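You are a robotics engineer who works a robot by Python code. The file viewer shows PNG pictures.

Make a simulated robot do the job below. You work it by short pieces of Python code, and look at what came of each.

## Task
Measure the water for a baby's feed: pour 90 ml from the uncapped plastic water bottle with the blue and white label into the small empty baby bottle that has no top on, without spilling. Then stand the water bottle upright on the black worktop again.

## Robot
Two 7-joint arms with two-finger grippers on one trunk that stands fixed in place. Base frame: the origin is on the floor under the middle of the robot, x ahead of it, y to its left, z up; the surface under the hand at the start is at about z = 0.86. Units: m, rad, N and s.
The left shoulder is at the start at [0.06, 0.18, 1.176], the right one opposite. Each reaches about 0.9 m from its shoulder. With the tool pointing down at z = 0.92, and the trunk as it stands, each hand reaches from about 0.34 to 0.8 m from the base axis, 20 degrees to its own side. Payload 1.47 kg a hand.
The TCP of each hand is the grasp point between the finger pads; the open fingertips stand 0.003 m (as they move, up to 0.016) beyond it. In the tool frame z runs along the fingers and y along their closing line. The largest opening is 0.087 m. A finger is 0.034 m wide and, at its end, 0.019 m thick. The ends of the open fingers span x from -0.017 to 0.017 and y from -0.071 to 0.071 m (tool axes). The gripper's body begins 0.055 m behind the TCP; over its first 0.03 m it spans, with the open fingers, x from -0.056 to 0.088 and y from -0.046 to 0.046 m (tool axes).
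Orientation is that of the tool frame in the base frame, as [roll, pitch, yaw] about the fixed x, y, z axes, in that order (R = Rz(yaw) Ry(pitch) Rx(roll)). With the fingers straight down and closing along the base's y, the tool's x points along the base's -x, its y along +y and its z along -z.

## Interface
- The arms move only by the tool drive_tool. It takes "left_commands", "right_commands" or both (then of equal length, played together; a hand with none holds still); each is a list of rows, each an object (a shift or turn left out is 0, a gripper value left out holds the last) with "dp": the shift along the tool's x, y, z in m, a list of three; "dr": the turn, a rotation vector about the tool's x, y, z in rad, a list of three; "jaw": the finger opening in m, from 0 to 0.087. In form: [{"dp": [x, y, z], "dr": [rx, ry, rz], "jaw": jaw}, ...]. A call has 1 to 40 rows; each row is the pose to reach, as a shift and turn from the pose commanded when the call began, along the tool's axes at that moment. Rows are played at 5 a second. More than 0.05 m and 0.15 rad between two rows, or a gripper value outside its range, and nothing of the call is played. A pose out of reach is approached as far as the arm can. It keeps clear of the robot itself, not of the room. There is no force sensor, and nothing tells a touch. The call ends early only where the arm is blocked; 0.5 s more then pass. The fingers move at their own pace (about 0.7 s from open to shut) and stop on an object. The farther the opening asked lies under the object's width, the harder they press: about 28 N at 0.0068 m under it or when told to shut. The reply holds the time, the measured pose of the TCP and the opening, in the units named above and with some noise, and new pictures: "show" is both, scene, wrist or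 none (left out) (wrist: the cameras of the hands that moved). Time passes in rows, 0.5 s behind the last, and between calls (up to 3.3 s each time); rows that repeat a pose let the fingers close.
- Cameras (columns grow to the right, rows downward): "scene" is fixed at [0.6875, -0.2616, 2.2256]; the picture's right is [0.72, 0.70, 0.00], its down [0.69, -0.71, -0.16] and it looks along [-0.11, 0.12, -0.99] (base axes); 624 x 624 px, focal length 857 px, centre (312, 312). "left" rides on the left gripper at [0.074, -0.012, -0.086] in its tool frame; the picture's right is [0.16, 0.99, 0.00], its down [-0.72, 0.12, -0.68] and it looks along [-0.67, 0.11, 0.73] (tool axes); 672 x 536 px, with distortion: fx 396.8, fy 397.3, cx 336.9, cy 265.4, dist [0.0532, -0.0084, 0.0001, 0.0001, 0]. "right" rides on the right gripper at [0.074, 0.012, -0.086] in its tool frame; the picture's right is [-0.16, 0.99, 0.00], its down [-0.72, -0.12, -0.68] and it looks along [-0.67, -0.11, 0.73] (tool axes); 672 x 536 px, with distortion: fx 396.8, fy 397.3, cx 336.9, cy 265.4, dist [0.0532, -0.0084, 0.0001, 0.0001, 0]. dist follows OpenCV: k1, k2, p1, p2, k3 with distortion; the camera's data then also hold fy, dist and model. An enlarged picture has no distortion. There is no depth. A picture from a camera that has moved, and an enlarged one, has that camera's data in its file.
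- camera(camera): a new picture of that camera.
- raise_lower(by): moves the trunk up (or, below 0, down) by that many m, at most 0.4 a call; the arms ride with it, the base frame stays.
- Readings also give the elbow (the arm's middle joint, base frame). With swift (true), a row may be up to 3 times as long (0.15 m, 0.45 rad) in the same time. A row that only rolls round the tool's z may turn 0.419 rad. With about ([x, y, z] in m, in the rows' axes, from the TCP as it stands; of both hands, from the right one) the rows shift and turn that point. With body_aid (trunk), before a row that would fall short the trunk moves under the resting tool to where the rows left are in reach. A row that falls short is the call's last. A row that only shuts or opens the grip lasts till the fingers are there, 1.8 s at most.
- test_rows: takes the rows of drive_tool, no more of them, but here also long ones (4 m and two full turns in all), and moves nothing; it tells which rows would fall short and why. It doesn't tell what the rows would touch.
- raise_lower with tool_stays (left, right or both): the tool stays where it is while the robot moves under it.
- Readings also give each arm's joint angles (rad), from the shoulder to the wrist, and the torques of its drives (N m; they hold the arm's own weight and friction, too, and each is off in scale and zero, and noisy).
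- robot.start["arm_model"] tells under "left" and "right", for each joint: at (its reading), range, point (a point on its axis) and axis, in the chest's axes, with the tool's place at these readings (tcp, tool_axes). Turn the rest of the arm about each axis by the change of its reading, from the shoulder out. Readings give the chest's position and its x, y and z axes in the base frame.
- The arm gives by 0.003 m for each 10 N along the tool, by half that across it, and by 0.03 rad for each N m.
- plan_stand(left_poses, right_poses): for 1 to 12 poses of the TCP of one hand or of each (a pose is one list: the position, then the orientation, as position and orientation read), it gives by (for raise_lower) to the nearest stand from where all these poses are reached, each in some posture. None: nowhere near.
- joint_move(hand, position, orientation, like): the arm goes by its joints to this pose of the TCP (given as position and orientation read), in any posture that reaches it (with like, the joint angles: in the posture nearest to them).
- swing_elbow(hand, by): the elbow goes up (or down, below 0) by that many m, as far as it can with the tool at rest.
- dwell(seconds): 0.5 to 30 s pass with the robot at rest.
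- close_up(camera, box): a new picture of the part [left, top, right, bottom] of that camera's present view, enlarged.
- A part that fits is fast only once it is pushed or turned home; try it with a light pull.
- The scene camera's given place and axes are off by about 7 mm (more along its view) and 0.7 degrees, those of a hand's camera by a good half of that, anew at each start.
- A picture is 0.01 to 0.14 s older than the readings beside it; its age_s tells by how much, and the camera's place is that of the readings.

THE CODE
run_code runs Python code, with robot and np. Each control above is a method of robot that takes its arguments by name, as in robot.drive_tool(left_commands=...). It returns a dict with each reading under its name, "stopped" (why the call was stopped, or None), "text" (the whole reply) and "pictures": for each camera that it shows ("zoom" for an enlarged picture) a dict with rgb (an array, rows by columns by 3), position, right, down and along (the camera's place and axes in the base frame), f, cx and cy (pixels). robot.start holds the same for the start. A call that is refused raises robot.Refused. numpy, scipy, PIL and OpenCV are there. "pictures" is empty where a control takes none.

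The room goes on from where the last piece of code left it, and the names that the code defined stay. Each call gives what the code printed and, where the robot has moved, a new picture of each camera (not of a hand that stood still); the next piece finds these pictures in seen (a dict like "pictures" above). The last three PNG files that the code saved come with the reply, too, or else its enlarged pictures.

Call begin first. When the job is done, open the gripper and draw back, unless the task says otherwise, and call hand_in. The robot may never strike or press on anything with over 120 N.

Request:
begin()

```text
The code runs in /workdir/runs/start0.
t: 0.0
left_position: [0.5104, 0.1685, 1.2927]
left_orientation: [-3.141, -0.001, -3.141]
left_opening: 0.0868
left_joint angles: [-0.215, 0.265, 0.049, 1.58, -0.356, 1.403, 0.34]
left_joint torques: [-4.38, -11.76, 2.89, -6.35, -0.19, 0.18, 0.16]
left_elbow: [0.186, 0.2692, 1.5064]
right_position: [0.5241, -0.3937, 1.2003]
right_orientation: [3.141, -0.002, 3.141]
right_opening: 0.0868
right_joint angles: [0.115, 0.319, -0.195, 1.536, -0.293, 1.201, -0.204]
right_joint torques: [-4.94, -16.56, 3.05, -6.84, 0.0, -0.08, 0.03]
right_elbow: [0.2066, -0.3159, 1.4832]
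trunk travel left (down, up): [-0.175, 0.055]
chest position: [0.0303, 0.0008, 1.1756]
chest axes: [[1.0, -0.0002, 0.0], [0.0002, 1.0, 0.0], [0.0, 0.0, 1.0]]
at 0 s; pictures: scene, right, left
```

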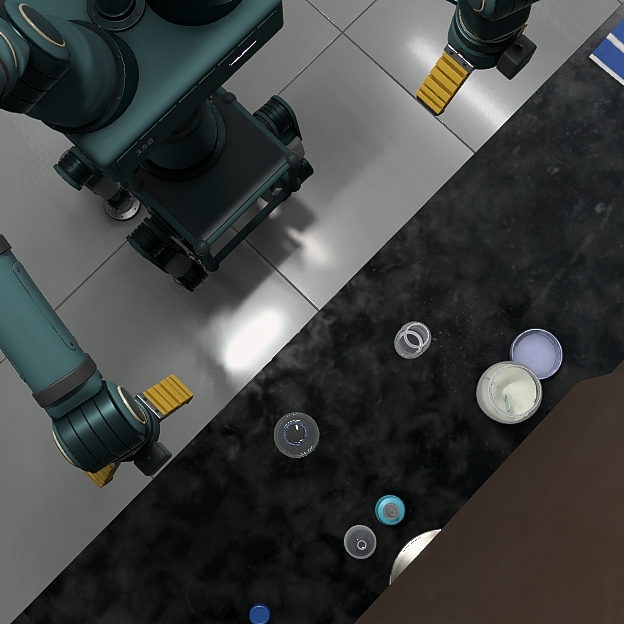

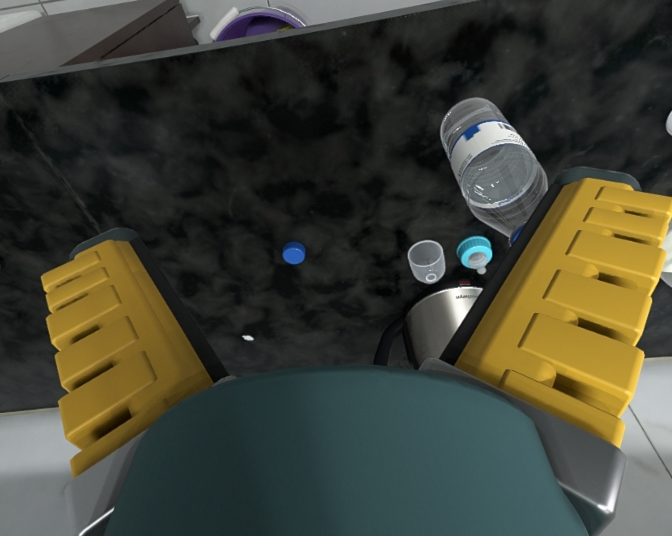

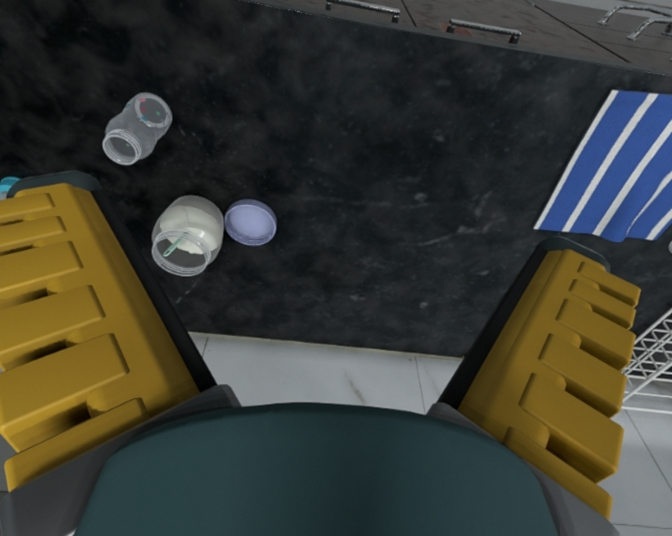

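```python
import numpy as np, json
from PIL import Image
S=robot.start
print(S.keys())
for k,v in S['pictures'].items():
    print(k,{a:(b if a!='rgb' else b.shape) for a,b in v.items()})
print(S['arm_model'])
print(S['text'])
z1=robot.close_up(camera='scene',box=[245,385,345,485])
z2=robot.close_up(camera='scene',box=[362,290,462,390])
z3=robot.close_up(camera='right',box=[420,80,580,250])
for i,z in enumerate([z1,z2,z3]):
    Image.fromarray(z['pictures']['zoom']['rgb']).save(f'z{i}.png')
    print({a:(b if a!='rgb' else b.shape) for a,b in z['pictures']['zoom'].items()})
```

```text
dict_keys(['stopped', 'text', 't', 'left_position', 'left_orientation', 'left_opening', 'left_joint angles', 'left_joint torques', 'left_elbow', 'right_position', 'right_orientation', 'right_opening', 'right_joint angles', 'right_joint torques', 'right_elbow', 'trunk travel left (down, up)', 'chest position', 'chest axes', 'pictures', 'arm_model'])
scene {'position': array([ 0.6875, -0.2616,  2.2256]), 'right': array([0.7178, 0.6963, 0.    ]), 'down': array([ 0.6868, -0.708 , -0.1642]), 'along': array([-0.1143,  0.1179, -0.9864]), 'f': 857.2, 'cx': 312.0, 'cy': 312.0, 'age_s': 0.111, 'rgb': (624, 624, 3)}
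right {'position': array([ 0.4496, -0.3828,  1.2868]), 'right': array([ 1.574e-01,  9.876e-01, -3.000e-04]), 'down': array([ 0.7236, -0.1151,  0.6806]), 'along': array([ 0.6721, -0.1073, -0.7327]), 'f': 396.8, 'cx': 336.9, 'cy': 265.4, 'fy': 397.3, 'dist': array([ 0.0532, -0.0084,  0.0001,  0.0001,  0.    ]), 'model': 'radial', 'age_s': 0.124, 'rgb': (536, 672, 3)}
left {'position': array([0.435 , 0.1559, 1.3784]), 'right': array([-1.574e-01,  9.875e-01, -9.000e-04]), 'down': array([0.7234, 0.1159, 0.6806]), 'along': array([ 0.6722,  0.1065, -0.7327]), 'f': 396.8, 'cx': 336.9, 'cy': 265.4, 'fy': 397.3, 'dist': array([ 0.0532, -0.0084,  0.0001,  0.0001,  0.    ]), 'model': 'radial', 'age_s': 0.12, 'rgb': (536, 672, 3)}
{'left': {'at': [-0.2152, 0.26564, 0.04852, 1.579, -0.35535, 1.40272, 0.34104], 'range': [[-2.25147, 2.25147], [-1.46608, 2.05949], [-2.56563, 2.56563], [0.03491, 2.56563], [-2.86234, 2.86234], [-2.00713, 2.00713], [-3.00197, 3.00197]], 'point': [[0.03, 0.1229, -0.1556], [0.03, 0.1797, 0.0], [0.058, 0.2101, 0.1011], [0.1583, 0.2687, 0.331], [0.2681, 0.2435, 0.3477], [0.4804, 0.1681, 0.3095], [0.4804, 0.1681, 0.2395]], 'axis': [[0.0, 0.3429, 0.9394], [0.2135, 0.9177, -0.335], [-0.2565, -0.2782, -0.9256], [0.2589, 0.9029, -0.3431], [-0.9291, 0.33, 0.1672], [0.3347, 0.9423, -0.0001], [0.0, 0.0001, 1.0]], 'slides': [False, False, False, False, False, False, False], 'tcp': [0.4804, 0.1681, 0.117], 'tool_axes': [[-1.0, 0.0001, 0.0], [0.0001, 1.0, -0.0001], [0.0, -0.0001, -1.0]]}, 'right': {'at': [0.11572, 0.31957, -0.19495, 1.53659, -0.29339, 1.20026, -0.20333], 'range': [[-2.25147, 2.25147], [-1.46608, 2.05949], [-2.56563, 2.56563], [0.03491, 2.56563], [-2.86234, 2.86234], [-2.00713, 2.00713], [-3.00197, 3.00197]], 'point': [[0.03, -0.1229, -0.1556], [0.03, -0.1797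, 0.0], [0.0641, -0.219, 0.096], [0.1775, -0.3172, 0.3054], [0.2862, -0.3507, 0.2999], [0.4948, -0.3937, 0.2172], [0.4948, -0.3937, 0.1472]], 'axis': [[0.0, 0.3429, -0.9394], [0.1155, 0.9331, 0.3406], [0.3121, -0.3596, 0.8794], [0.2959, 0.9163, 0.2697], [0.9129, -0.1883, -0.3621], [0.202, 0.9794, 0.0002], [0.0, 0.0002, -1.0]], 'slides': [False, False, False, False, False, False, False], 'tcp': [0.4948, -0.3937, 0.0248], 'tool_axes': [[-1.0, 0.0001, 0.0], [0.0001, 1.0, 0.0002], [0.0, 0.0002, -1.0]]}}
t: 0.0
left_position: [0.5104, 0.1685, 1.2927]
left_orientation: [-3.141, -0.001, -3.141]
left_opening: 0.0868
left_joint angles: [-0.215, 0.265, 0.049, 1.58, -0.356, 1.403, 0.34]
left_joint torques: [-4.38, -11.76, 2.89, -6.35, -0.19, 0.18, 0.16]
left_elbow: [0.186, 0.2692, 1.5064]
right_position: [0.5241, -0.3937, 1.2003]
right_orientation: [3.141, -0.002, 3.141]
right_opening: 0.0868
right_joint angles: [0.115, 0.319, -0.195, 1.536, -0.293, 1.201, -0.204]
right_joint torques: [-4.94, -16.56, 3.05, -6.84, 0.0, -0.08, 0.03]
right_elbow: [0.2066, -0.3159, 1.4832]
trunk travel left (down, up): [-0.175, 0.055]
chest position: [0.0303, 0.0008, 1.1756]
chest axes: [[1.0, -0.0002, 0.0], [0.0002, 1.0, 0.0], [0.0, 0.0, 1.0]]
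{'position': array([ 0.6875, -0.2616,  2.2256]), 'right': array([0.7178, 0.6963, 0.    ]), 'down': array([ 0.6868, -0.708 , -0.1642]), 'along': array([-0.1143,  0.1179, -0.9864]), 'f': 5349.0, 'cx': 418.1, 'cy': -455.5, 'age_s': 0.111, 'rgb': (624, 624, 3)}
{'position': array([ 0.6875, -0.2616,  2.2256]), 'right': array([0.7178, 0.6963, 0.    ]), 'down': array([ 0.6868, -0.708 , -0.1642]), 'along': array([-0.1143,  0.1179, -0.9864]), 'f': 5349.0, 'cx': -312.0, 'cy': 137.3, 'age_s': 0.111, 'rgb': (624, 624, 3)}
{'position': array([ 0.4496, -0.3828,  1.2868]), 'right': array([ 1.574e-01,  9.876e-01, -3.000e-04]), 'down': array([ 0.7236, -0.1151,  0.6806]), 'along': array([ 0.6721, -0.1073, -0.7327]), 'f': 1272.6, 'cx': -178.4, 'cy': 586.1, 'age_s': 0.124, 'rgb': (538, 672, 3)}
at 0 s; pictures: z0.png, z1.png, z2.png
```

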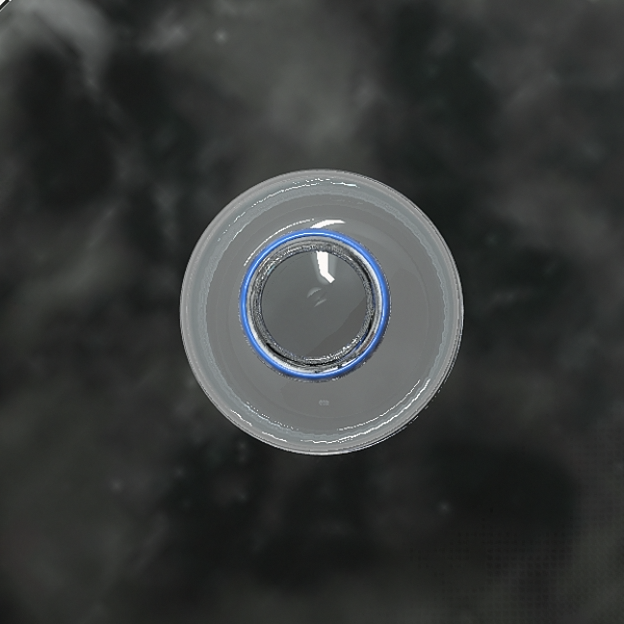

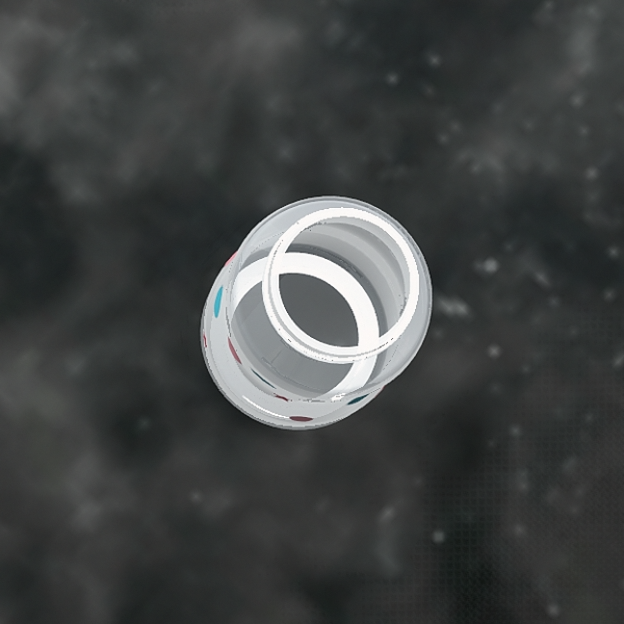

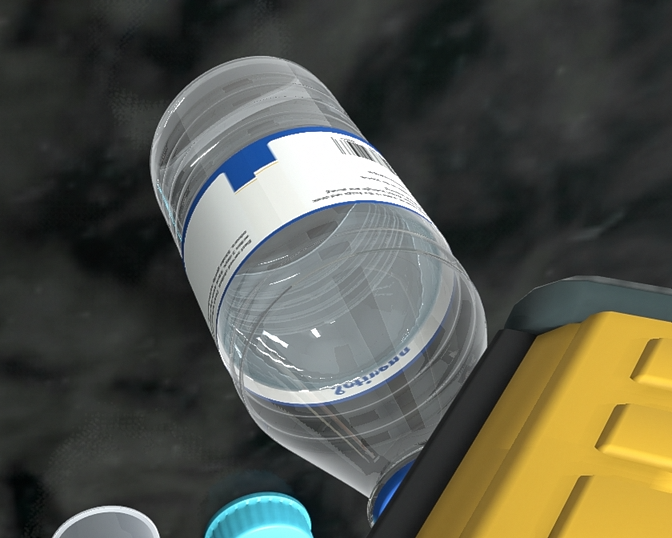

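```python
import cv2
from scipy.spatial.transform import Rotation as Rot, Slerp
np.set_printoptions(precision=4,suppress=True,linewidth=160)
def R_of(rpy): return Rot.from_euler('xyz',rpy).as_matrix()
def rpy_of(R): return Rot.from_matrix(R).as_euler('xyz')
last=dict(S)
cmd={h:(np.array(S[h+'_position']),R_of(S[h+'_orientation'])) for h in ('left','right')}
def meas(h,r=None):
    r=r or last
    return np.array(r[h+'_position']),R_of(r[h+'_orientation'])
def upd(r):
    for k,v in r.items():
        if k not in('pictures',): last[k]=v
    return r
def rows_for(h,poses,jaw=None):
    p0,R0=cmd[h]; rows=[]
    for p,R in poses:
        d={'dp':(R0.T@(p-p0)).tolist(),'dr':Rot.from_matrix(R0.T@R).as_rotvec().tolist()}
        if jaw is not None: d['jaw']=jaw
        rows.append(d)
    return rows
def interp(p0,R0,p1,R1,dl=0.03,da=0.1,smooth=False):
    rv=Rot.from_matrix(R0.T@R1).as_rotvec()
    n=max(1,int(np.ceil(max(np.linalg.norm(p1-p0)/dl,np.linalg.norm(rv)/da)*(1.5 if smooth else 1))))
    out=[]
    for i in range(1,n+1):
        s=i/n
        if smooth: s=s*s*(3-2*s)
        out.append((p0+(p1-p0)*s,R0@Rot.from_rotvec(rv*s).as_matrix()))
    return out
def play(h,poses,jaw=None,show='none'):
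    r=None
    for i in range(0,len(poses),40):
        ch=poses[i:i+40]
        r=upd(robot.drive_tool(**{h+'_commands':rows_for(h,ch,jaw)},show=show))
        if r['stopped']:
            print('STOPPED',r['stopped'],r['text']); cmd[h]=meas(h,r); return r
        cmd[h]=(ch[-1][0].copy(),ch[-1][1].copy())
    return r
def err(h):
    p,R=meas(h); pc,Rc=cmd[h]
    return p-pc, Rot.from_matrix(R@Rc.T).as_rotvec()
def go(h,p,R=None,dl=0.03,da=0.1,jaw=None,smooth=False,show='none'):
    p0,R0=cmd[h]
    if R is None: R=R0
    r=play(h,interp(p0,R0,np.array(p,float),R,dl,da,smooth),jaw,show)
    print(h,'at',meas(h)[0],'err',*err(h),'open',last[h+'_opening'],'t',last['t'])
    return r
def test(h,p,R):
    r=robot.test_rows(**{h+'_commands':rows_for(h,[(np.array(p,float),R)])})
    return r['text']
def ray(pic,u,v):
    if 'dist' in pic:
        K=np.array([[pic['f'],0,pic['cx']],[0,pic.get('fy',pic['f']),pic['cy']],[0,0,1]])
        x,y=cv2.undistortPoints(np.array([[[u,v]]],float),K,np.array(pic['dist']))[0,0]
    else: x,y=(u-pic['cx'])/pic['f'],(v-pic['cy'])/pic['f']
    d=pic['right']*x+pic['down']*y+pic['along']
    return pic['position'],d/np.linalg.norm(d)
def onz(pic,u,v,z):
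    o,d=ray(pic,u,v); return o+d*(z-o[2])/d[2]
def proj(pic,P):
    q=np.atleast_2d(P)-pic['position']
    z=q@pic['along']; x=q@pic['right']/z; y=q@pic['down']/z
    if 'dist' in pic:
        k1,k2=pic['dist'][:2]; r2=x*x+y*y; s=1+k1*r2+k2*r2*r2; x=x*s;y=y*s
    return np.c_[pic['cx']+pic['f']*x,pic['cy']+pic.get('fy',pic['f'])*y]
def tri(*rays):
    A=np.zeros((3,3));b=np.zeros(3)
    for o,d in rays:
        M=np.eye(3)-np.outer(d,d);A+=M;b+=M@o
    P=np.linalg.solve(A,b)
    return P,[np.linalg.norm(np.cross(P-o,d)) for o,d in rays]
CAMP={'left':np.array([0.074,-0.012,-0.086]),'right':np.array([0.074,0.012,-0.086])}
CAMR={}
for h in ('left','right'):
    pic=S['pictures'][h]; p,R=meas(h,S)
    CAMR[h]=R.T@np.c_[pic['right'],pic['down'],pic['along']]
    u,_,vt=np.linalg.svd(CAMR[h]); CAMR[h]=u@vt
    print(h,R.T@(pic['position']-p),CAMR[h].T)
def look(h,c,t,flip=True):
    # tool pose so that camera at c looks at t ; flip: picture upside-down (camera under the hand)
    a=np.array(t,float)-c; a/=np.linalg.norm(a)
    up=np.array([0,0,1.]); dn=up-a*(up@a); dn/=np.linalg.norm(dn)
    if not flip: dn=-dn
    rt=np.cross(dn,a)
    R=np.c_[rt,dn,a]@CAMR[h].T
    return np.array(c)-R@CAMP[h],R
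sc=S['pictures']['scene']
print(onz(z1['pictures']['zoom'],315,305,1.06),onz(z1['pictures']['zoom'],322,312,1.0))
print(onz(z2['pictures']['zoom'],343,283,0.97),onz(z2['pictures']['zoom'],302,329,0.86))
p,R=look('left',np.array([0.44,0.04,0.96]),[0.675,-0.028,0.92])
print(p,R,rpy_of(R)); print(test('left',p,R))
```

```text
left [ 0.0755 -0.0126 -0.0856] [[ 0.1568  0.9876  0.0005]
 [-0.7228  0.1151 -0.6814]
 [-0.673   0.1065  0.7319]]
right [ 0.0747  0.0109 -0.0863] [[-0.1568  0.9876  0.0006]
 [-0.7223 -0.1143 -0.6821]
 [-0.6736 -0.1073  0.7313]]
[ 0.6523 -0.2572  1.06  ] [ 0.6527 -0.257   1.    ]
[ 0.6777 -0.0286  0.97  ] [ 0.6775 -0.0243  0.86  ]
[0.5476 0.0092 0.9379] [[-0.7065  0.3933  0.5884]
 [ 0.3677  0.9143 -0.1698]
 [-0.6048  0.0964 -0.7906]] [3.0203 0.6495 2.6617]
every row is in reach
at 0 s; pictures: scene
```

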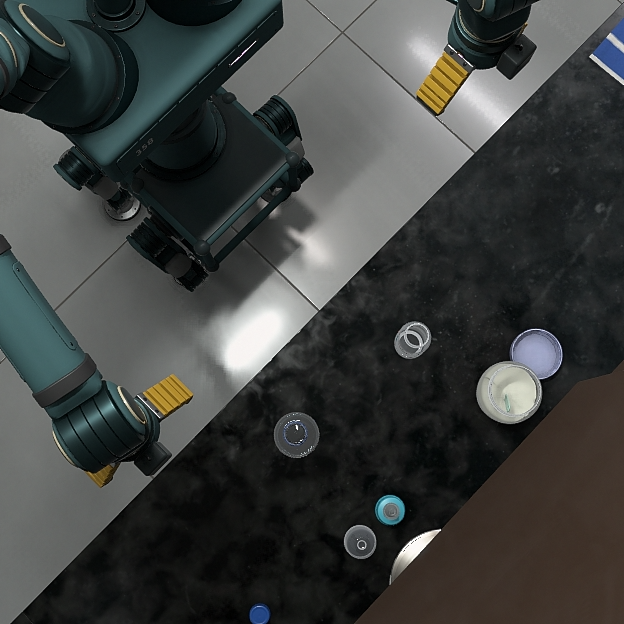

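```python
r=go('left',p,R,smooth=True)
def snap(cam,name=None,box=None,rot=True):
    if box is None:
        pic=robot.camera(camera=cam)['pictures'][cam]
    else:
        pic=robot.close_up(camera=cam,box=[int(round(b)) for b in box])['pictures']['zoom']
    pic=dict(pic)
    if rot and cam!='scene' and pic['down'][2]>0:
        H,W=pic['rgb'].shape[:2]
        pic['rgb']=np.ascontiguousarray(pic['rgb'][::-1,::-1]); pic['right']=-pic['right'];pic['down']=-pic['down']
        pic['cx']=W-1-pic['cx'];pic['cy']=H-1-pic['cy']; pic['flipped']=True
    if name: Image.fromarray(pic['rgb']).save(name+'.png')
    return pic
def zoom_at(cam,P,half,name=None):
    pic=robot.camera(camera=cam)['pictures'][cam]
    u,v=proj(pic,np.array(P))[0]
    H,W=pic['rgb'].shape[:2]
    hw=half*W/H
    u=np.clip(u,hw,W-hw);v=np.clip(v,half,H-half)
    return snap(cam,name,[u-hw,v-half,u+hw,v+half])
a0=snap('left','a0')
a1=zoom_at('left',[0.677,-0.027,0.915],110,'a1')
```

```text
left at [0.549  0.0101 0.9378] err [ 0.0014  0.0009 -0.0001] [-0.0041  0.0004 -0.0016] open 0.0868 t 4.5
at 4 s; pictures: scene, left, a0.png, a1.png
```

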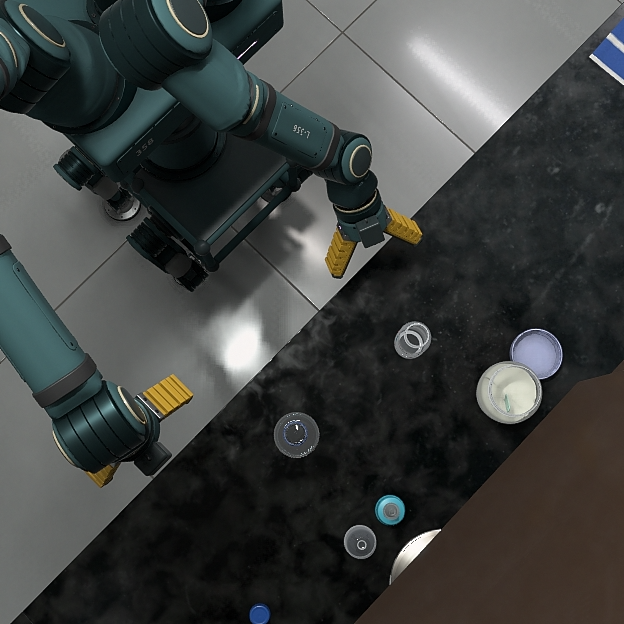

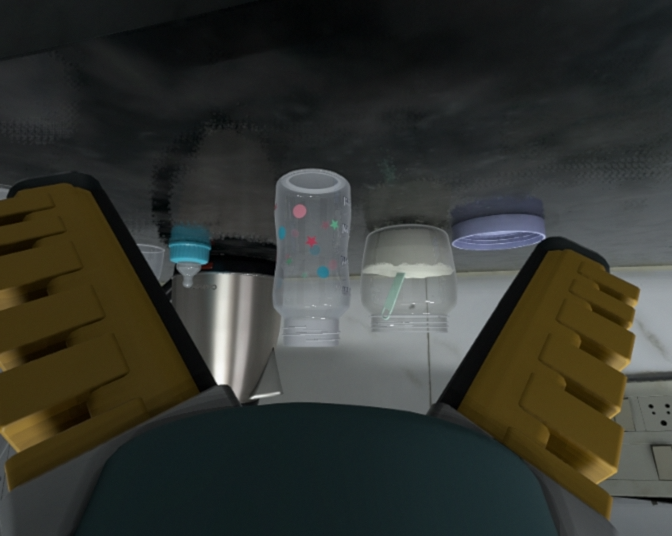

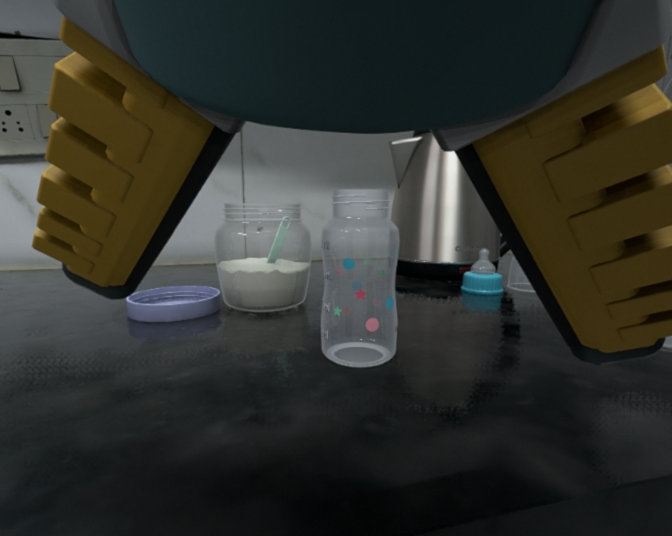

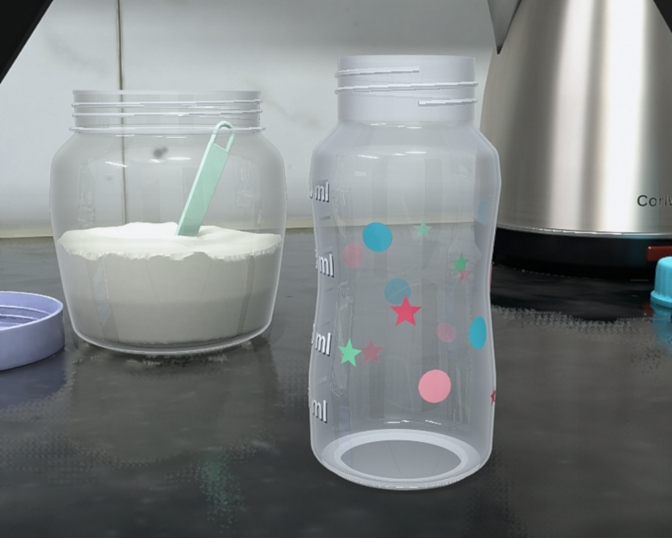

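```python
pL,RL=look('left',np.array([0.66,0.20,0.945]),[0.677,-0.027,0.92])
print(pL,test('left',pL,RL))
pR,RR=look('right',np.array([0.40,-0.33,1.0]),[0.652,-0.257,0.96])
print(pR,test('right',pR,RR))
```

```text
[0.6687 0.0874 0.9288] every row is in reach
[ 0.5078 -0.299   0.979 ] every row is in reach
at 4 s; pictures: scene
```

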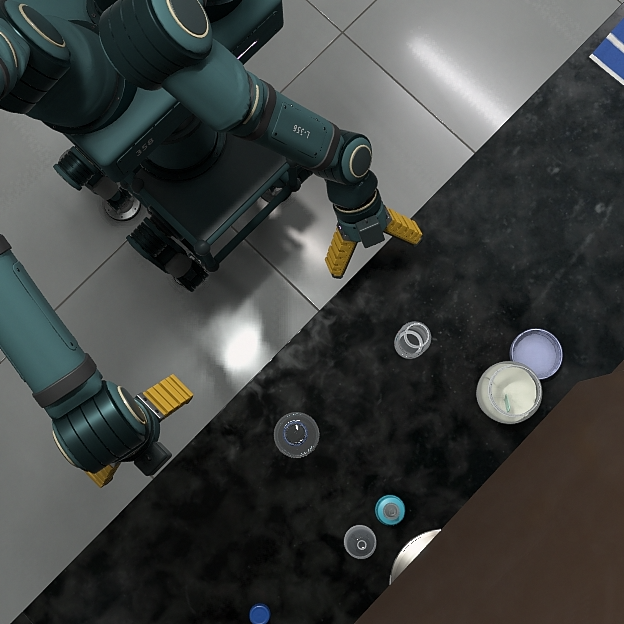

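```python
go('left',[0.57,0.13,0.99],smooth=True)
go('left',pL+[0,0.03,0.05],RL,smooth=True)
go('left',pL,RL,smooth=True)
go('right',[0.48,-0.33,1.15],smooth=True)
go('right',pR,RR,smooth=True)
b1=zoom_at('left',[0.677,-0.027,0.915],110,'b1')
b2=zoom_at('right',[0.652,-0.257,0.965],185,'b2')
print(last['left_joint angles'],last['right_joint angles'],last['left_elbow'],last['right_elbow'])
```

```text
left at [0.569  0.1298 0.9907] err [-0.001  -0.0002  0.0007] [-0.0031  0.0021 -0.0016] open 0.0868 t 6.4
left at [0.6684 0.1162 0.9802] err [-0.0003 -0.0012  0.0014] [ 0.0023  0.0015 -0.0023] open 0.0868 t 10.5
left at [0.6688 0.0885 0.9298] err [0.0001 0.0011 0.001 ] [ 0.003  -0.0009 -0.0014] open 0.0868 t 11.6
right at [ 0.4795 -0.3312  1.1499] err [-0.0005 -0.0012 -0.0001] [-0.     0.    -0.002] open 0.0868 t 13.0
right at [ 0.5097 -0.2988  0.9815] err [0.0019 0.0002 0.0025] [-0.0012 -0.0026  0.0022] open 0.0868 t 15.8
[-0.382, 1.353, -0.967, 1.264, -1.691, -1.302, 0.658] [0.55, 0.492, 0.122, 2.248, -0.476, -0.251, -0.52] [0.4065, 0.099, 1.2676] [0.2352, -0.3817, 1.426]
at 16 s; pictures: scene, right, left, b1.png, b2.png
```

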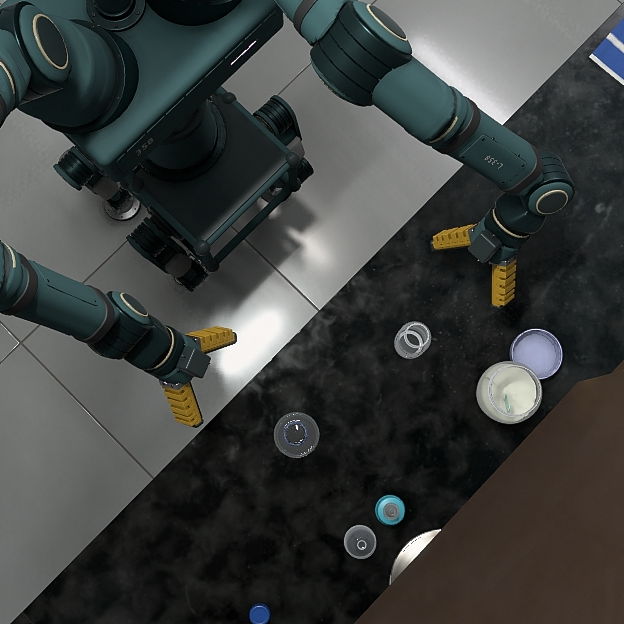

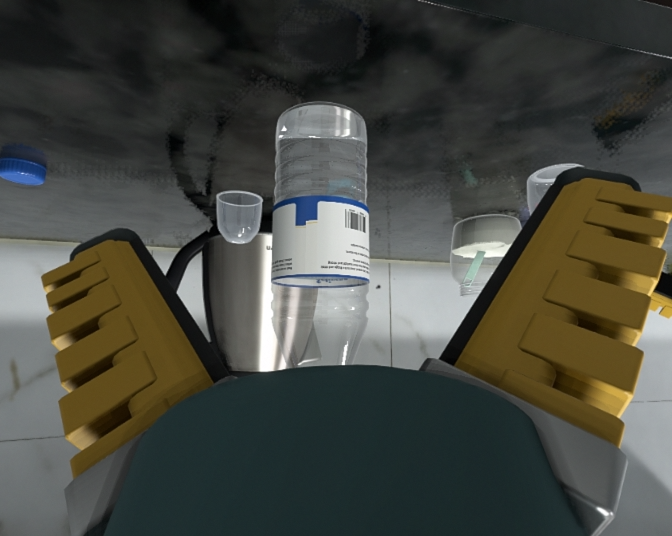

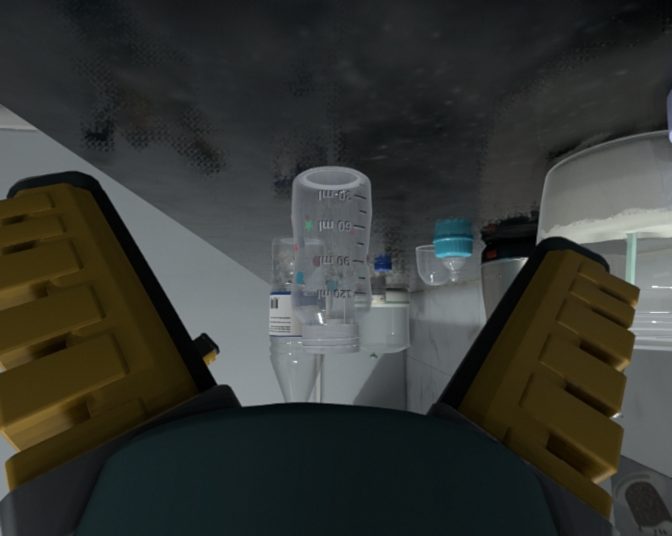

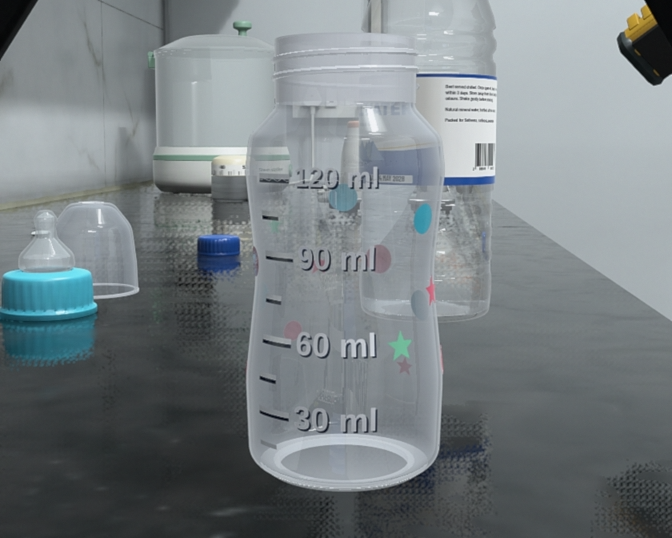

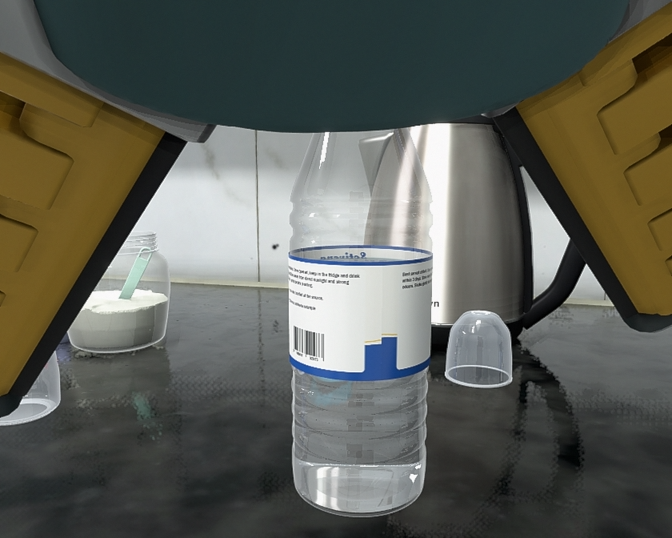

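```python
pR,RR=look('right',np.array([0.38,-0.36,1.04]),[0.652,-0.257,1.02])
go('right',pR,RR,smooth=True)
c1=zoom_at('right',[0.652,-0.257,0.975],175,'c1')
c2=zoom_at('right',[0.652,-0.257,1.06],55,'c2')
c3=zoom_at('right',[0.652,-0.257,0.985],55,'c3')
```

```text
right at [ 0.4863 -0.3211  1.0295] err [ 0.0001 -0.0011  0.0012] [-0.0067 -0.0055 -0.0012] open 0.0868 t 17.0
at 17 s; pictures: scene, right, c1.png, c2.png, c3.png
```

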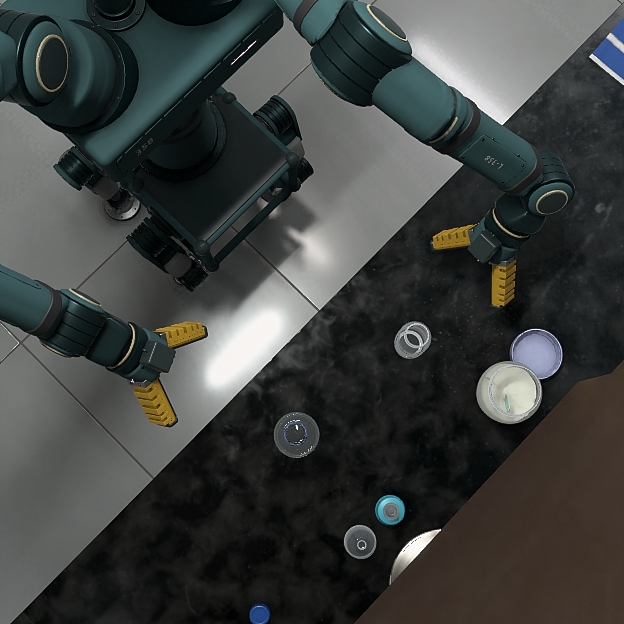

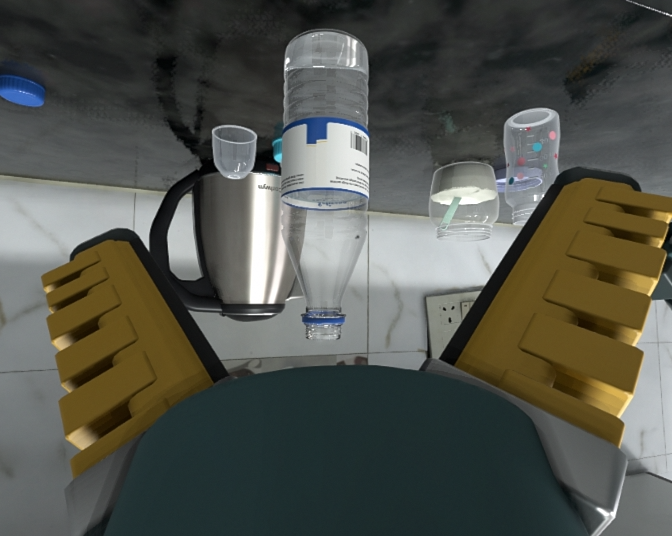

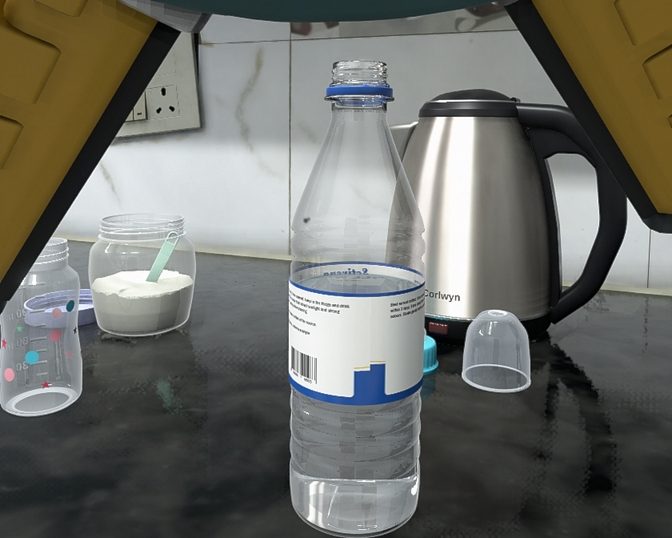

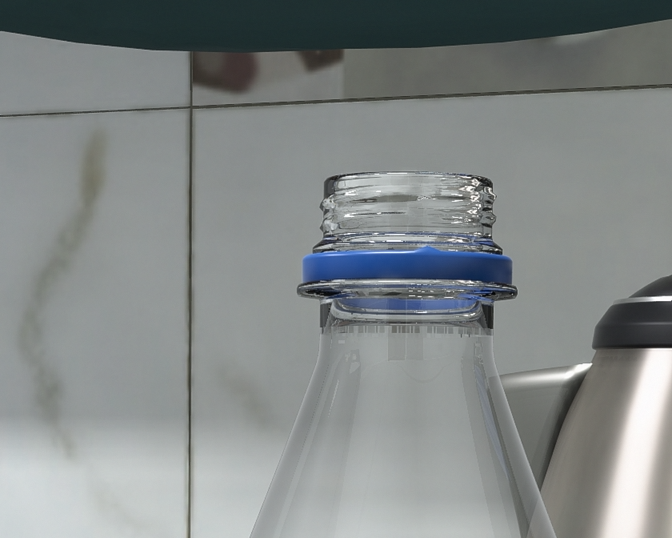

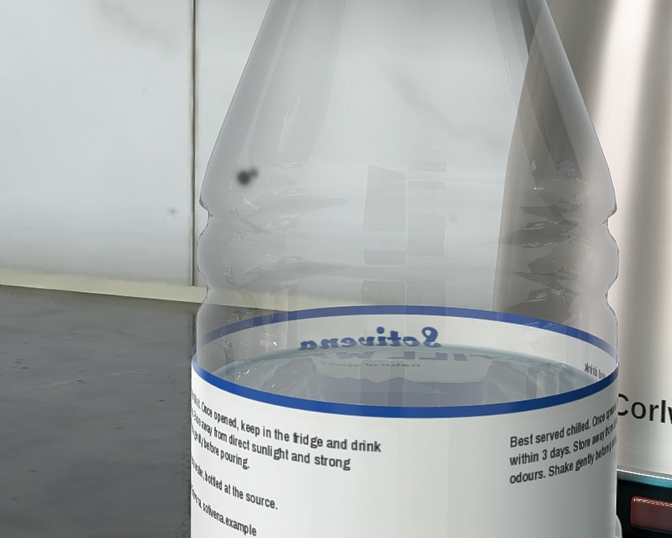

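```python
Z1=z1['pictures']['zoom'];Z2=z2['pictures']['zoom']
# water bottle mouth centre
print('WB mouth',tri(ray(Z1,314.5,305),ray(c2,409,178)))
print('WB body',tri(ray(Z1,322,312),ray(c3,406,360),ray(b2,360,256)))
print('BB mouth',tri(ray(Z2,343,283),ray(a1,407,58),ray(b1,346,38)))
print('BB mouth left only',tri(ray(a1,407,58),ray(b1,346,38)))
print('BB base',tri(ray(Z2,302,329),ray(a1,401,456),ray(b1,344,460),ray(c1,41,400)))
def on_axis_plane(pic,u,v,C):
    o,d=ray(pic,u,v); n=np.array([C[0]-o[0],C[1]-o[1],0]); n/=np.linalg.norm(n)
    # closest approach to the vertical axis
    dh=d[:2]; t=(np.array(C[:2])-o[:2])@dh/(dh@dh); P=o+t*d
    return np.cross(np.r_[dh/np.linalg.norm(dh),0],np.r_[P[:2]-np.array(C[:2]),0])[2],P[2]
C=[0.653,-0.2575]
for pic,pts in [(c2,[(325,178),(493,178),(297,290),(518,290),(320,335),(493,335),(297,420),(515,420),(250,535),(555,520)]),
   (c3,[(268,3),(547,3),(232,100),(583,100),(200,200),(616,200),(197,250),(620,270),(191,360),(619,360),(191,500),(617,500)]),
   (c1,[(289,378),(424,385),(290,440),(421,445),(290,490),(419,495)])]:
    for u,v in pts: print((u,v),np.array(on_axis_plane(pic,u,v,C)))
def on_cyl(pic,u,v,C,r,near=True):
    o,d=ray(pic,u,v); q=o[:2]-np.array(C[:2]); a=d[:2]@d[:2]; b=2*q@d[:2]; c=q@q-r*r
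    D=np.sqrt(max(0,b*b-4*a*c)); t=(-b-D)/(2*a) if near else (-b+D)/(2*a); return o+t*d
print('label top near',on_cyl(c3,406,407,C,0.0325),'far',on_cyl(c3,406,306,C,0.0325,False),'water far',on_cyl(c3,406,346,C,0.032,False))
print('label bottom near',on_cyl(c1,356,405,C,0.0325),'bottom',on_cyl(b2,358,517,C,0.028))
```

```text
WB mouth (array([ 0.6543, -0.2622,  1.0733]), [np.float64(0.00520452502968503), np.float64(0.005204525029684996)])
WB body (array([ 0.654 , -0.2639,  0.9711]), [np.float64(0.0073603021703004656), np.float64(0.0034066893842015574), np.float64(0.004009029861396156)])
BB mouth (array([ 0.6751, -0.0365,  0.9694]), [np.float64(0.008300975213893617), np.float64(0.008363016885954274), np.float64(0.00014201027536827175)])
BB mouth left only (array([ 0.6758, -0.0454,  0.9692]), [np.float64(0.0011251940557947494), np.float64(0.0011251940557945941)])
BB base (array([ 0.6766, -0.0369,  0.8652]), [np.float64(0.011628062107232402), np.float64(0.008350605873290874), np.float64(0.0011937821711467628), np.float64(0.005260665803286129)])
(325, 178) [0.0024 1.0733]
(493, 178) [-0.0226  1.0732]
(297, 290) [0.0065 1.0566]
(518, 290) [-0.0265  1.0567]
(320, 335) [0.003 1.05 ]
(493, 335) [-0.0228  1.0501]
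(297, 420) [0.0064 1.0372]
(515, 420) [-0.0263  1.0375]
(250, 535) [0.0134 1.0199]
(555, 520) [-0.0324  1.0227]
(268, 3) [0.0114 1.0255]
(547, 3) [-0.0304  1.0259]
(232, 100) [0.0168 1.0109]
(583, 100) [-0.0359  1.0116]
(200, 200) [0.0216 0.9958]
(616, 200) [-0.041   0.9968]
(197, 250) [0.022  0.9882]
(620, 270) [-0.0418  0.9863]
(191, 360) [0.0229 0.9713]
(619, 360) [-0.0419  0.9727]
(191, 500) [0.0229 0.9497]
(617, 500) [-0.0419  0.9514]
(289, 378) [0.0225 0.9227]
(424, 385) [-0.0424  0.9215]
(290, 440) [0.022  0.8918]
(421, 445) [-0.0414  0.8919]
(290, 490) [0.022  0.8666]
(419, 495) [-0.0409  0.8669]
label top near [ 0.6269 -0.2768  0.9721] far [ 0.6855 -0.2567  0.973 ] water far [ 0.685  -0.2569  0.9663]
label bottom near [ 0.6269 -0.2769  0.9229] bottom [ 0.6302 -0.2738  0.8595]
at 17 s; pictures: none, as the robot has not moved
```

```python
Rg=np.array([[0,0,1.],[0,-1,0],[1,0,0]]).T   # columns: tool x=+z, y=-y, z=+x
print(Rg,np.linalg.det(Rg))
Rx=lambda a: Rot.from_rotvec([a,0,0]).as_matrix()
Rz=lambda a: Rot.from_rotvec([0,0,a]).as_matrix()
Ry=lambda a: Rot.from_rotvec([0,a,0]).as_matrix()
p1=np.array([0.52,-0.29,1.04])
def test_seq(h,poses):
    return robot.test_rows(**{h+'_commands':rows_for(h,poses)})['text']
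seq=[(p1,Rx(-np.pi*0.999)@Rg),(p1,Rx(-2.1)@Rg),(p1,Rx(-1.05)@Rg),(p1,Rg),(np.array([0.55,-0.267,0.9475]),Rg),(np.array([0.654,-0.267,0.9475]),Rg),
     (np.array([0.676,-0.2,0.98]),Rg),(np.array([0.676,-0.17,0.97]),Rx(-0.8)@Rg),(np.array([0.676,-0.17,0.99]),Rx(-1.6)@Rg)]
print(test_seq('right',seq))
print(last['right_joint angles'])
```

```text
[[ 0.  0.  1.]
 [ 0. -1.  0.]
 [ 1.  0.  0.]] 1.0
every row is in reach
[1.021, 0.382, 0.559, 2.297, -0.873, -0.162, -0.304]
at 17 s; pictures: scene
```

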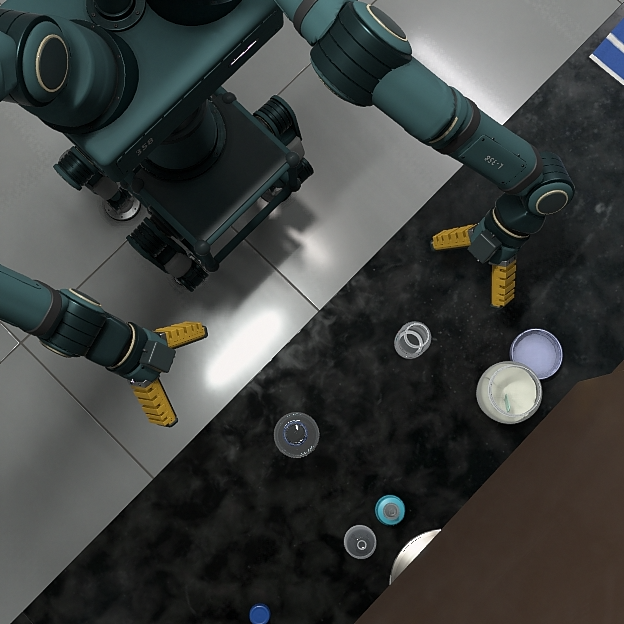

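```python
go('right',*seq[0],smooth=True); print(last['right_joint angles'])
go('right',*seq[1],da=0.14)
go('right',*seq[2],da=0.14)
go('right',*seq[3],da=0.14); print(last['right_joint angles'],last['right_elbow'])
d0=snap('right','d0')
```

```text
right at [ 0.5213 -0.2901  1.0398] err [ 0.0013 -0.0001 -0.0002] [ 0.0004  0.0013 -0.001 ] open 0.0868 t 20.3
[0.934, 0.801, 0.454, 2.414, -0.579, -1.405, -0.625]
right at [ 0.5213 -0.2913  1.0401] err [ 0.0013 -0.0013  0.0001] [-0.0008 -0.0007 -0.0064] open 0.0868 t 22.2
right at [ 0.521  -0.2908  1.0404] err [ 0.001  -0.0008  0.0004] [-0.0028 -0.0033 -0.0017] open 0.0868 t 24.2
right at [ 0.5216 -0.291   1.0399] err [ 0.0016 -0.001  -0.0001] [-0.003  -0.0023 -0.0006] open 0.0868 t 26.1
[1.599, 1.531, 1.223, 2.409, -0.468, -0.867, 1.564] [0.0843, -0.5237, 1.0558]
at 26 s; pictures: scene, right, d0.png
```

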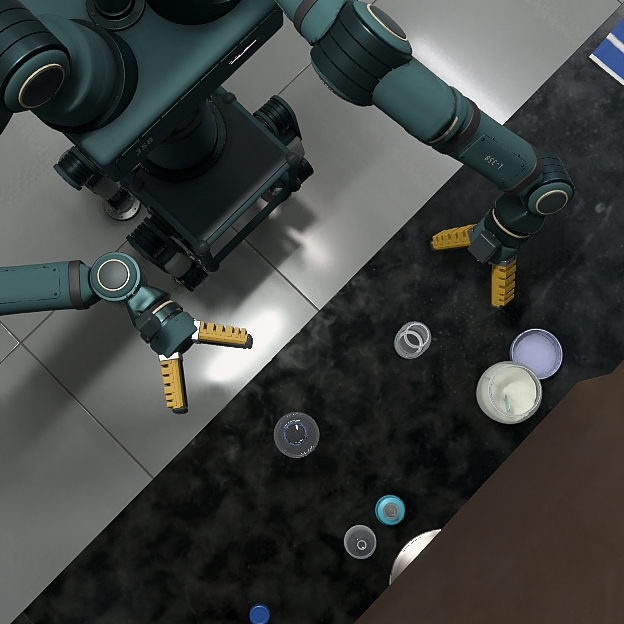

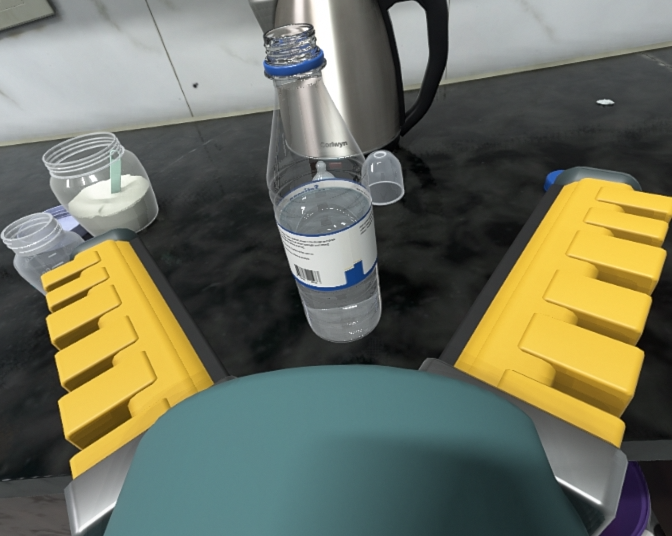

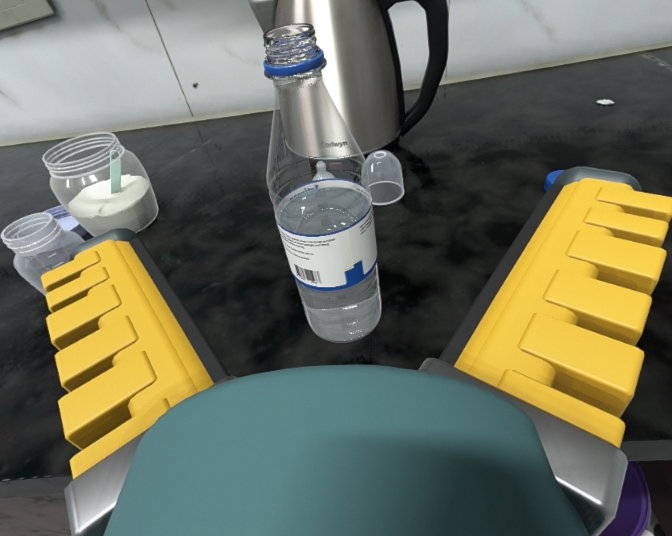

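```python
d1=zoom_at('right',[0.654,-0.266,1.068],45,'d1')
d2=zoom_at('right',[0.676,-0.042,0.96],45,'d2')
for pic,P in((d1,[0.654,-0.266,1.073]),(d2,[0.676,-0.042,0.969])): print(proj(pic,np.array(P)))
```

```text
[[322.5936 124.8969]]
[[118.1791 215.5502]]
at 26 s; pictures: d1.png, d2.png
```

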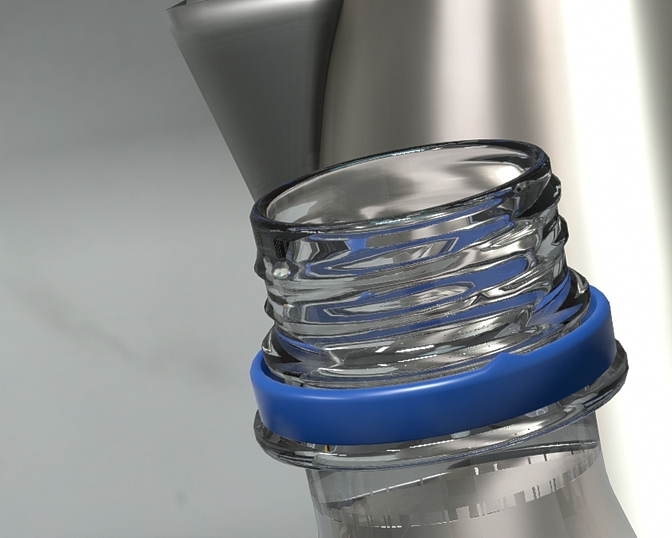

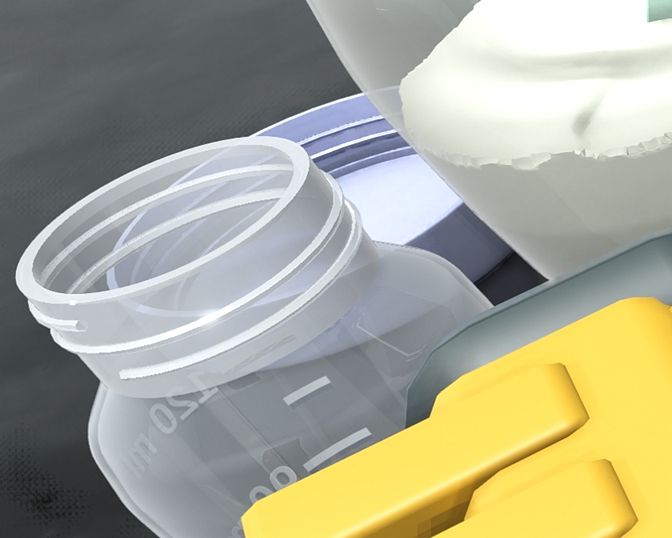

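```python
from scipy.optimize import least_squares
SL=S['pictures']['left'];SR=S['pictures']['right']
# (camera name, pic, u, v, point, sigma px)
obs=[('scene',Z1,314.5,305,'WM'),('right',c2,409,178,'WM'),('right',d1,401,187,'WM'),('right',c1,360,63,'WM'),
     ('scene',Z1,322,312,'WL'),('right',c3,406,358,'WL'),('right',b2,360,256,'WL'),('right',d0,324,207.5,'WL'),
     ('scene',Z2,343,283,'BM'),('left',a1,407,58,'BM'),('left',b1,346,38,'BM'),('right',d2,162,221,'BM'),('left',SL,121,147.5,'BM'),
     ('scene',Z2,302,329,'BB'),('left',a1,401,456,'BB'),('left',b1,344,460,'BB'),('right',c1,41,400,'BB'),('left',SL,152.5,111,'BB')]
def corr_pic(pic,x6):
    Rc=np.c_[pic['right'],pic['down'],pic['along']]
    F=np.diag([-1,-1,1.]) if pic.get('flipped') else np.eye(3)
    R0=Rc@F
    q=dict(pic); q['position']=pic['position']+R0@x6[:3]
    R1=R0@Rot.from_rotvec(x6[3:]).as_matrix()@F
    q['right'],q['down'],q['along']=R1[:,0],R1[:,1],R1[:,2]
    return q
def unpack(x):
    cams={'scene':x[0:6],'left':x[6:12],'right':x[12:18]}
    pts={'WM':x[[18,19,20]],'WL':x[[18,19,21]],'BM':x[[22,23,24]],'BB':x[[22,23,25]]}
    return cams,pts
def res(x):
    cams,pts=unpack(x); r=[]
    for c,pic,u,v,n in obs:
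        q=corr_pic(pic,cams[c]); o,d=ray(q,u,v); w=pts[n]-o
        r+=list(np.cross(w,d)/(0.0005 if c=='scene' else 0.0012))
    r+=list(x[0:3]/0.007)+list(x[3:6]/0.01)+list(x[6:9]/0.003)+list(x[9:12]/0.006)+list(x[12:15]/0.003)+list(x[15:18]/0.006)
    return np.array(r)
x0=np.r_[np.zeros(18),0.654,-0.266,1.073,0.972,0.676,-0.04,0.969,0.863]
sol=least_squares(res,x0); cams,pts=unpack(sol.x)
print(cams);print(pts);print(np.linalg.norm(res(sol.x)[:3*len(obs)].reshape(-1,3),axis=1))
print(np.sqrt(np.diag(np.linalg.inv(sol.jac.T@sol.jac)))[18:])
```

```text
{'scene': array([-0.0002, -0.0053,  0.0045, -0.012 , -0.0077,  0.0082]), 'left': array([ 0.002 ,  0.0002,  0.002 ,  0.0005, -0.0001, -0.0021]), 'right': array([-0.0011, -0.0012, -0.0023,  0.0006, -0.0001, -0.0004])}
{'WM': array([ 0.6503, -0.2705,  1.0713]), 'WL': array([ 0.6503, -0.2705,  0.9705]), 'BM': array([ 0.6775, -0.0431,  0.9681]), 'BB': array([ 0.6775, -0.0431,  0.8639])}
[1.0271 0.2722 0.3363 0.1397 1.3213 0.7316 0.5386 0.6807 1.6369 0.5638 1.3545 0.452  1.0438 1.9904 0.8579 0.2903 0.4395 0.7235]
[0.0023 0.0007 0.001  0.0012 0.0014 0.0011 0.0015 0.0014]
at 26 s; pictures: none, as the robot has not moved
```

```python
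def cpic(cam,pic): return corr_pic(pic,cams[cam])
def scene_zoom(P,half,name=None):
    pic=cpic('scene',robot.camera(camera='scene')['pictures']['scene'])
    u,v=proj(pic,np.array(P))[0]
    u=np.clip(u,half,624-half);v=np.clip(v,half,624-half)
    return cpic('scene',snap('scene',name,[u-half,v-half,u+half,v+half]))
def draw(pic,name,polys,cols=None):
    im=pic['rgb'].copy()
    for i,P in enumerate(polys):
        uv=proj(pic,np.array(P)); c=(cols[i] if cols else (255,0,0))
        if len(uv)==1: cv2.drawMarker(im,tuple(int(round(a)) for a in uv[0]),c,cv2.MARKER_CROSS,12,1)
        else: cv2.polylines(im,[np.round(uv*16).astype(np.int32)],False,c,1,cv2.LINE_AA,4)
    Image.fromarray(im).save(name+'.png')
def circ(c,r,R=np.eye(3),n=60):
    t=np.linspace(0,2*np.pi,n); return np.array(c)+np.c_[r*np.cos(t),r*np.sin(t),0*t]@R.T
go('right',[0.54,-0.2705,0.948],Rg,smooth=True)
p,R=meas('right')
e0=scene_zoom(p-[0.02,0,0],65); draw(e0,'e0',[[p],circ(p,0.0324)])
play('right',[cmd['right']]*2,jaw=0.065); print(last['right_opening'])
e1=scene_zoom(p-[0.02,0,0],65); draw(e1,'e1',[[p],circ(p,0.0324)])
play('right',[cmd['right']]*2,jaw=0.087); print(last['right_opening'])
```

```text
right at [ 0.5403 -0.2695  0.9485] err [0.0003 0.001  0.0005] [-0.0018 -0.0022 -0.0046] open 0.0868 t 27.4
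0.066
0.0869
at 29 s; pictures: scene, right, e0.png, e1.png
```

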